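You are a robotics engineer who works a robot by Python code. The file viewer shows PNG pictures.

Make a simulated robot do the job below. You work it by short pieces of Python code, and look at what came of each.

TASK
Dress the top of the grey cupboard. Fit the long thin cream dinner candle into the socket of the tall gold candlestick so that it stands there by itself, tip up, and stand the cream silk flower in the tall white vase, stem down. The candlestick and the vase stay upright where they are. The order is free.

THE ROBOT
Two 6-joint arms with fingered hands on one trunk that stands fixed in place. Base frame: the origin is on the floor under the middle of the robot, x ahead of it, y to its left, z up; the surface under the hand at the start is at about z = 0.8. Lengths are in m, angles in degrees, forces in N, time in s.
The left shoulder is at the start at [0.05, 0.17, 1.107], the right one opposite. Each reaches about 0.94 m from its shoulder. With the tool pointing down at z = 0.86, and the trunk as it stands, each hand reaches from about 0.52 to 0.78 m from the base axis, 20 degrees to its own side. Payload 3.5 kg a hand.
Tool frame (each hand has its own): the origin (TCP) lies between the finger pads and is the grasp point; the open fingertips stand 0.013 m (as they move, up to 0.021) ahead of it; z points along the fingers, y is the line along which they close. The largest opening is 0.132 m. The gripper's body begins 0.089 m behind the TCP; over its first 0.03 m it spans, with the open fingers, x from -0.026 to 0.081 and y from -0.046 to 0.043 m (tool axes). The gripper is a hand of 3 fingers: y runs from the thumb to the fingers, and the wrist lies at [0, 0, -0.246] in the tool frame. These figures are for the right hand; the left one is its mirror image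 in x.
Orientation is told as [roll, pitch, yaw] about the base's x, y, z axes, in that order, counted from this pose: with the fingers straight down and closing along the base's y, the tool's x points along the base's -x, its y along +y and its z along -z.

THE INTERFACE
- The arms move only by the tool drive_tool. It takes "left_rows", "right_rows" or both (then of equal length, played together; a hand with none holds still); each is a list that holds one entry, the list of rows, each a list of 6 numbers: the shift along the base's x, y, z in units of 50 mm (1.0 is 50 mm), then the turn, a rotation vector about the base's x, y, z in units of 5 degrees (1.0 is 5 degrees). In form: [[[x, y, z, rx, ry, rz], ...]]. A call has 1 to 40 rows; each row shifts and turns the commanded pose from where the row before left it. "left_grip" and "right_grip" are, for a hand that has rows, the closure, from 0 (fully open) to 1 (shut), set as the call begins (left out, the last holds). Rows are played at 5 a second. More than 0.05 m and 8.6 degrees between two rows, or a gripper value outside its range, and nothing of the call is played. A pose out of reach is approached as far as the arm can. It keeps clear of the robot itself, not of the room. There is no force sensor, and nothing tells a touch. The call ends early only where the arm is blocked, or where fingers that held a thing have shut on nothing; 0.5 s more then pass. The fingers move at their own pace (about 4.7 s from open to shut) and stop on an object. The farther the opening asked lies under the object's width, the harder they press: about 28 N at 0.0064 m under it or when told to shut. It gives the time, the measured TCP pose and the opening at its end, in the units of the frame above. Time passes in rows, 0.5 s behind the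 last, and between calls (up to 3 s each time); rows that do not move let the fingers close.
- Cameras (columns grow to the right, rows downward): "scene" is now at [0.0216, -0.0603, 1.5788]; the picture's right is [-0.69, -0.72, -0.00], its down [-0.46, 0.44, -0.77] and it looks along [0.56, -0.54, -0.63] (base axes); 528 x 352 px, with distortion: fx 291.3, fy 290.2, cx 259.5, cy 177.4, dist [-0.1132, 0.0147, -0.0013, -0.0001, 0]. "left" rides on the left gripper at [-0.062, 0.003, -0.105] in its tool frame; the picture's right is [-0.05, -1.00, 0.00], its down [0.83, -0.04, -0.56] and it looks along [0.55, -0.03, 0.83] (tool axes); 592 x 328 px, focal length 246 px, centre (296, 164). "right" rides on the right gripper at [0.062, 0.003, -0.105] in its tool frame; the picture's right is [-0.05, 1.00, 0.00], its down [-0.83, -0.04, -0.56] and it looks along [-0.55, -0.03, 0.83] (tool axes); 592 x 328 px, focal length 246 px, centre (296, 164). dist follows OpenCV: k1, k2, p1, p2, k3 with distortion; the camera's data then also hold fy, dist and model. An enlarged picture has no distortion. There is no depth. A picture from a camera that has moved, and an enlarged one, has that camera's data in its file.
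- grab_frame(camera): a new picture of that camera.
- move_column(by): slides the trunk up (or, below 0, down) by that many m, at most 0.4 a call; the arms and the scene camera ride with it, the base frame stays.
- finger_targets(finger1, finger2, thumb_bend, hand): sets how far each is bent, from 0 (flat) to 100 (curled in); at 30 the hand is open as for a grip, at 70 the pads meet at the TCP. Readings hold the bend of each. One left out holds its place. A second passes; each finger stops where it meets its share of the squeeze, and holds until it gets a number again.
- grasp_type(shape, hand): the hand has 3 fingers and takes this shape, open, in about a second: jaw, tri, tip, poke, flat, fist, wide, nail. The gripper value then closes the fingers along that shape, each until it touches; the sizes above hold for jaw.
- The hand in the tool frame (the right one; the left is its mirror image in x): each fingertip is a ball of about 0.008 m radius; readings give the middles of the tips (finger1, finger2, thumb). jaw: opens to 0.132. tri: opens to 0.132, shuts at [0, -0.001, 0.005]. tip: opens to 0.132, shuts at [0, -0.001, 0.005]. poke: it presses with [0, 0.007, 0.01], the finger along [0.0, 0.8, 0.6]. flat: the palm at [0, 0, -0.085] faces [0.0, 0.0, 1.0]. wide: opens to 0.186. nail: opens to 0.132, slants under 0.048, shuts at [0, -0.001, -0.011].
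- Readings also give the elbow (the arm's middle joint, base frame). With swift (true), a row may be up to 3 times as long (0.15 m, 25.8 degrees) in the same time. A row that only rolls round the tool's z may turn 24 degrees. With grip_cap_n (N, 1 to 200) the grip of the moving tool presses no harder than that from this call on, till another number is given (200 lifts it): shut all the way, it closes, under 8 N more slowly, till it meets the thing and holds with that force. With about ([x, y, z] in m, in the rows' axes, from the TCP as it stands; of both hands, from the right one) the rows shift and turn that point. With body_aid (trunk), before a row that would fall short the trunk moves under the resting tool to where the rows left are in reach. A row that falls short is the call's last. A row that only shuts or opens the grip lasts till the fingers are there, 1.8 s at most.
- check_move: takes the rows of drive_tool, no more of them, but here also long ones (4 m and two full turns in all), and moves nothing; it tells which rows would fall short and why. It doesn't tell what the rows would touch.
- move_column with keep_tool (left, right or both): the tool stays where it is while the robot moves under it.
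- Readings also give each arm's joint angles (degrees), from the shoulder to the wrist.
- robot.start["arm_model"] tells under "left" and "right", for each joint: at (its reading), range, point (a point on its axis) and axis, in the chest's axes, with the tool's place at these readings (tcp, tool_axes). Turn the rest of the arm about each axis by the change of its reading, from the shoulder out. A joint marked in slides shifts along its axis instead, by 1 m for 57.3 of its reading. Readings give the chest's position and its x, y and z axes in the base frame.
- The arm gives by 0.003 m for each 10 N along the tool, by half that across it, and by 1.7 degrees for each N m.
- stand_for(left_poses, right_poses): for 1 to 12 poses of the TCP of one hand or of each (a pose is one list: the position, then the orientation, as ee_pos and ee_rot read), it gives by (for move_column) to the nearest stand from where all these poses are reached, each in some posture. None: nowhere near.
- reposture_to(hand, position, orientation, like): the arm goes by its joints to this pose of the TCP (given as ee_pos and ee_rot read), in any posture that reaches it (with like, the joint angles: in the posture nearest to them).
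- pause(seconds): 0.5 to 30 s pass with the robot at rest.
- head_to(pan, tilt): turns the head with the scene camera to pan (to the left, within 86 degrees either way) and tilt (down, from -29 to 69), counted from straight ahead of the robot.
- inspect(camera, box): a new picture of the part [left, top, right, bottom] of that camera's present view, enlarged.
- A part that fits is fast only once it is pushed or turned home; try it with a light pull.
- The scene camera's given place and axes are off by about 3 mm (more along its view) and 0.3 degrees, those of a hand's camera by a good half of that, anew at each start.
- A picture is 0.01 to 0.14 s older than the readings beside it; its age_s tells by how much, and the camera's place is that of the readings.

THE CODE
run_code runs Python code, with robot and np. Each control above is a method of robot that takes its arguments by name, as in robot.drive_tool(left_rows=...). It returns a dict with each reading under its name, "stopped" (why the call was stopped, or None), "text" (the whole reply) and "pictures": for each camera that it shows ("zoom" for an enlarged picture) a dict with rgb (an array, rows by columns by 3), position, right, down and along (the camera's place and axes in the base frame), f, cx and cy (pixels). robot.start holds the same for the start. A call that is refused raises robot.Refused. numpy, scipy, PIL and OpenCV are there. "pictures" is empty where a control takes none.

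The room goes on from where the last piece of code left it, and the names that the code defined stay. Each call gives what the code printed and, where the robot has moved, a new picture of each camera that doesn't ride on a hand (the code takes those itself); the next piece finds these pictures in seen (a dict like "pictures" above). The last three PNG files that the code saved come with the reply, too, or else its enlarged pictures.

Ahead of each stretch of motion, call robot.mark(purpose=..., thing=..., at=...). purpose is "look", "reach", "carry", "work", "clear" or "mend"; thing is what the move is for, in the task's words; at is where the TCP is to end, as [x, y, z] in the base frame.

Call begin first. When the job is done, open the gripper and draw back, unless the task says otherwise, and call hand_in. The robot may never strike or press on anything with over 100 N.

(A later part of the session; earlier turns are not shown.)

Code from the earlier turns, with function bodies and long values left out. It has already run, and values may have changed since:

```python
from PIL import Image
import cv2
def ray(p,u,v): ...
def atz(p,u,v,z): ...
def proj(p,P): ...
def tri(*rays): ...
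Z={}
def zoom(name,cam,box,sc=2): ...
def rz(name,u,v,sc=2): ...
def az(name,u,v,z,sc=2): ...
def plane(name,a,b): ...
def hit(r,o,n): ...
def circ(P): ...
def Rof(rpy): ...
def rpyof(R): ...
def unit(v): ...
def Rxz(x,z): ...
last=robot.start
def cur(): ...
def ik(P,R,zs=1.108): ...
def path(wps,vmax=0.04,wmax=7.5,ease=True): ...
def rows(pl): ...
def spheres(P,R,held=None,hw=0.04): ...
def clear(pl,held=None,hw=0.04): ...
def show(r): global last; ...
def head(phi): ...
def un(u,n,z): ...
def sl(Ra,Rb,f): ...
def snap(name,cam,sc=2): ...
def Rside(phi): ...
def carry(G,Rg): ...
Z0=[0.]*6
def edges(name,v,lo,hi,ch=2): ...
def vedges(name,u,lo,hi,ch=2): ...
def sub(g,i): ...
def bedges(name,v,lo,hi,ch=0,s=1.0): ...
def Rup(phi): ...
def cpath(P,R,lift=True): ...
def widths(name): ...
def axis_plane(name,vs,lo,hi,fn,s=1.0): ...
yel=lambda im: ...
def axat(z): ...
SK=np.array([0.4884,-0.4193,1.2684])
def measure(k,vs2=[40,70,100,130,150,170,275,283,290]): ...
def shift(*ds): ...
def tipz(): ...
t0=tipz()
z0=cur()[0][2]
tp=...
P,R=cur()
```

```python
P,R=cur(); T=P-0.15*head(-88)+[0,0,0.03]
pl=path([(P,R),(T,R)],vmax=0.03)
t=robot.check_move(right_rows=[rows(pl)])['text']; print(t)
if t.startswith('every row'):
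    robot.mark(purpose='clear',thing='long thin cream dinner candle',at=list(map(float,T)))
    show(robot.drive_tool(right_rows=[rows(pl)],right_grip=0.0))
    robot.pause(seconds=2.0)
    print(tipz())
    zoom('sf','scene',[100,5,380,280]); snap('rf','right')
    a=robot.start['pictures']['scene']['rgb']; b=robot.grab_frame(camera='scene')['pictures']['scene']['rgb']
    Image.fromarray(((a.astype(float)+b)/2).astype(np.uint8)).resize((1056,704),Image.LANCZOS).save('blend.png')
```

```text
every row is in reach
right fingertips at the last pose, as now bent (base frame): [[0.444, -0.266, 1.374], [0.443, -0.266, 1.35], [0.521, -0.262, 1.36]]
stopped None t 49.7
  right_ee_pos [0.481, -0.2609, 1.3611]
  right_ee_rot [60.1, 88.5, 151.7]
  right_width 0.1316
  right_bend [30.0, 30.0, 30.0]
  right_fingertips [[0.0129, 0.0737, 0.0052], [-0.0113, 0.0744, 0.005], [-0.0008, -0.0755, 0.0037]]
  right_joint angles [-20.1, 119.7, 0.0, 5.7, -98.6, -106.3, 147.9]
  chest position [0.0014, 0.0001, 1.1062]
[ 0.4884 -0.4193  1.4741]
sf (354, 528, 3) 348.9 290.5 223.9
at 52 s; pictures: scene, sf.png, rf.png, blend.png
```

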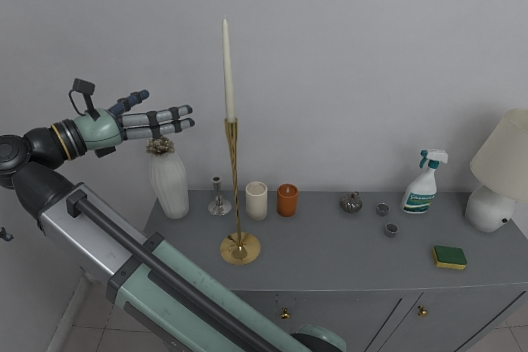

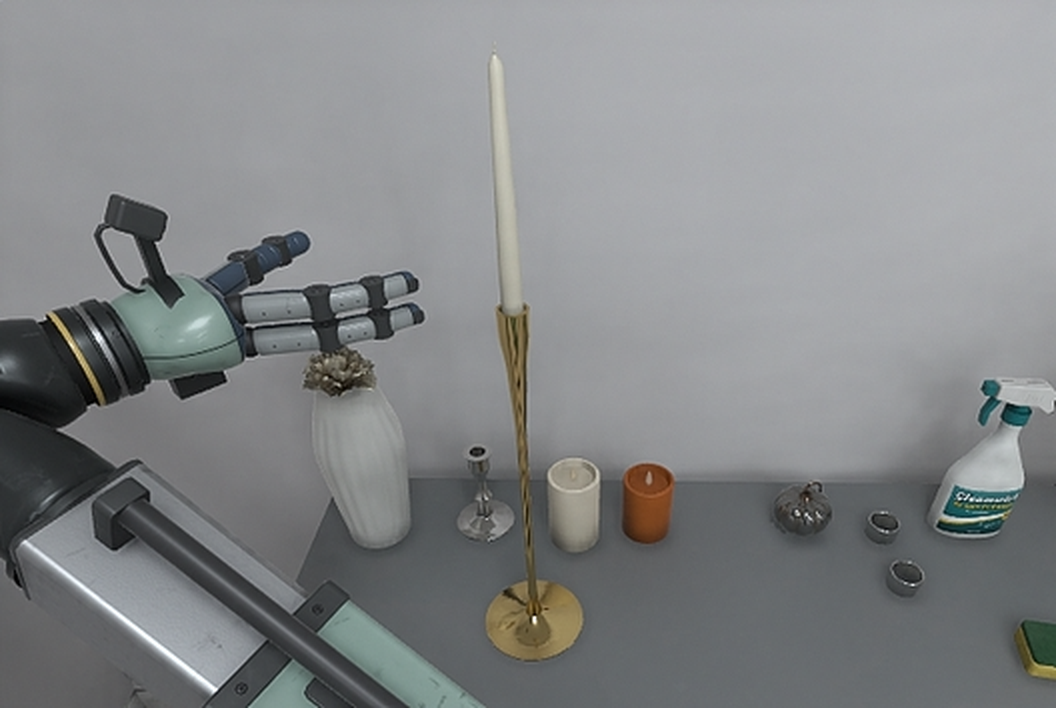

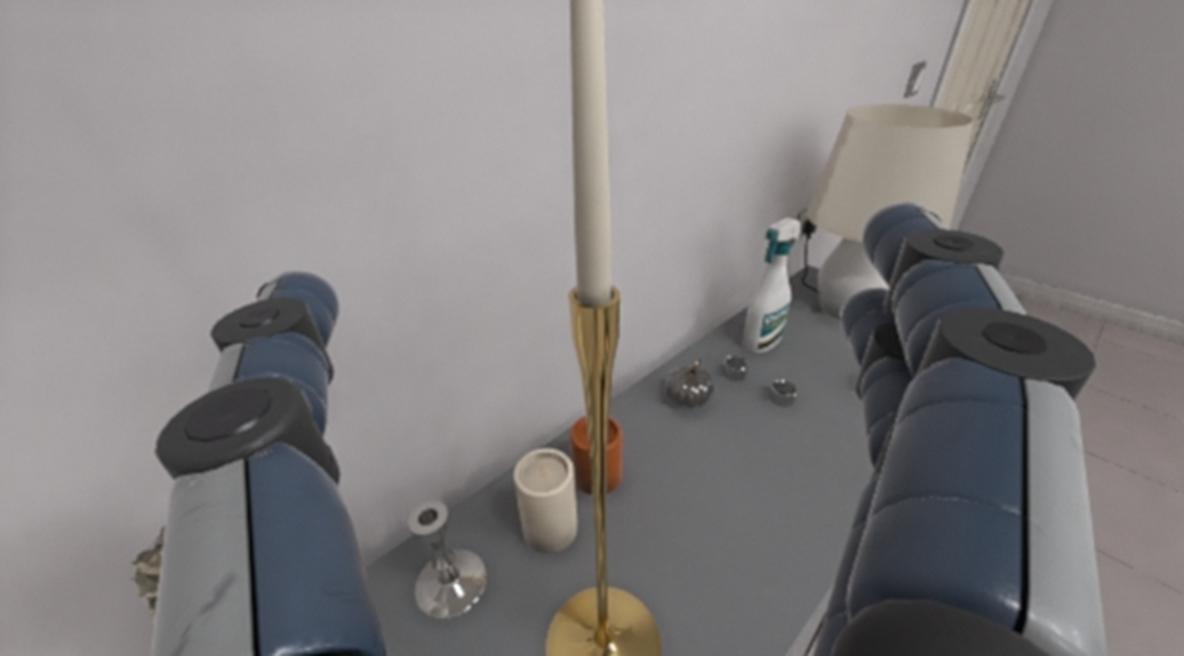

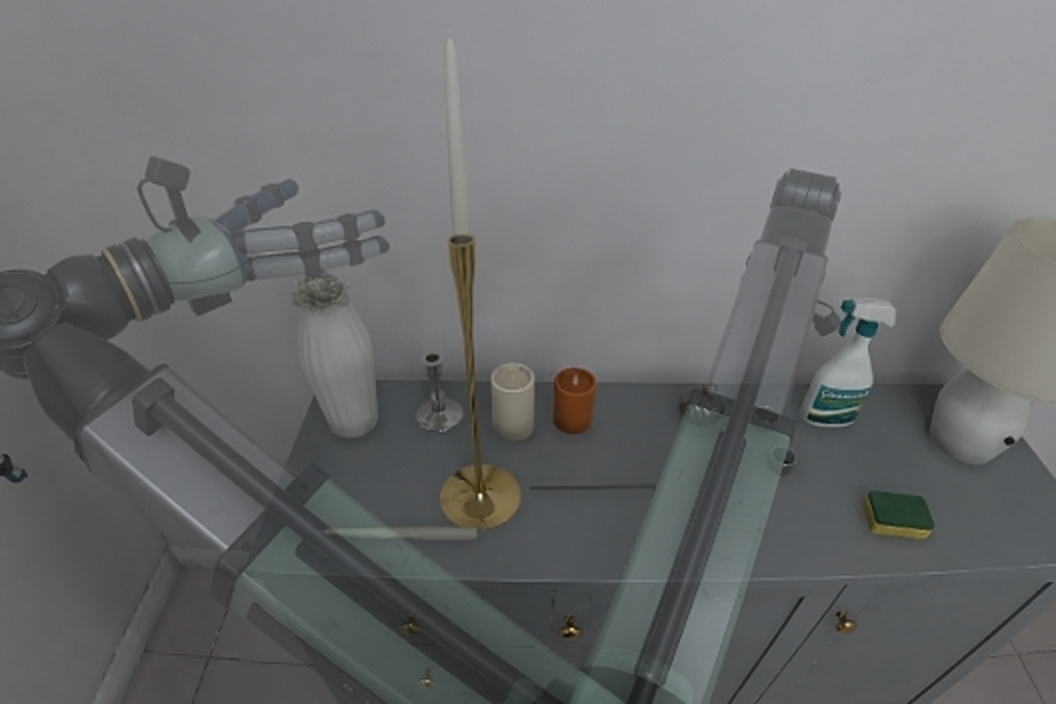

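Request:
hand_in()

```text
Handed in.
```

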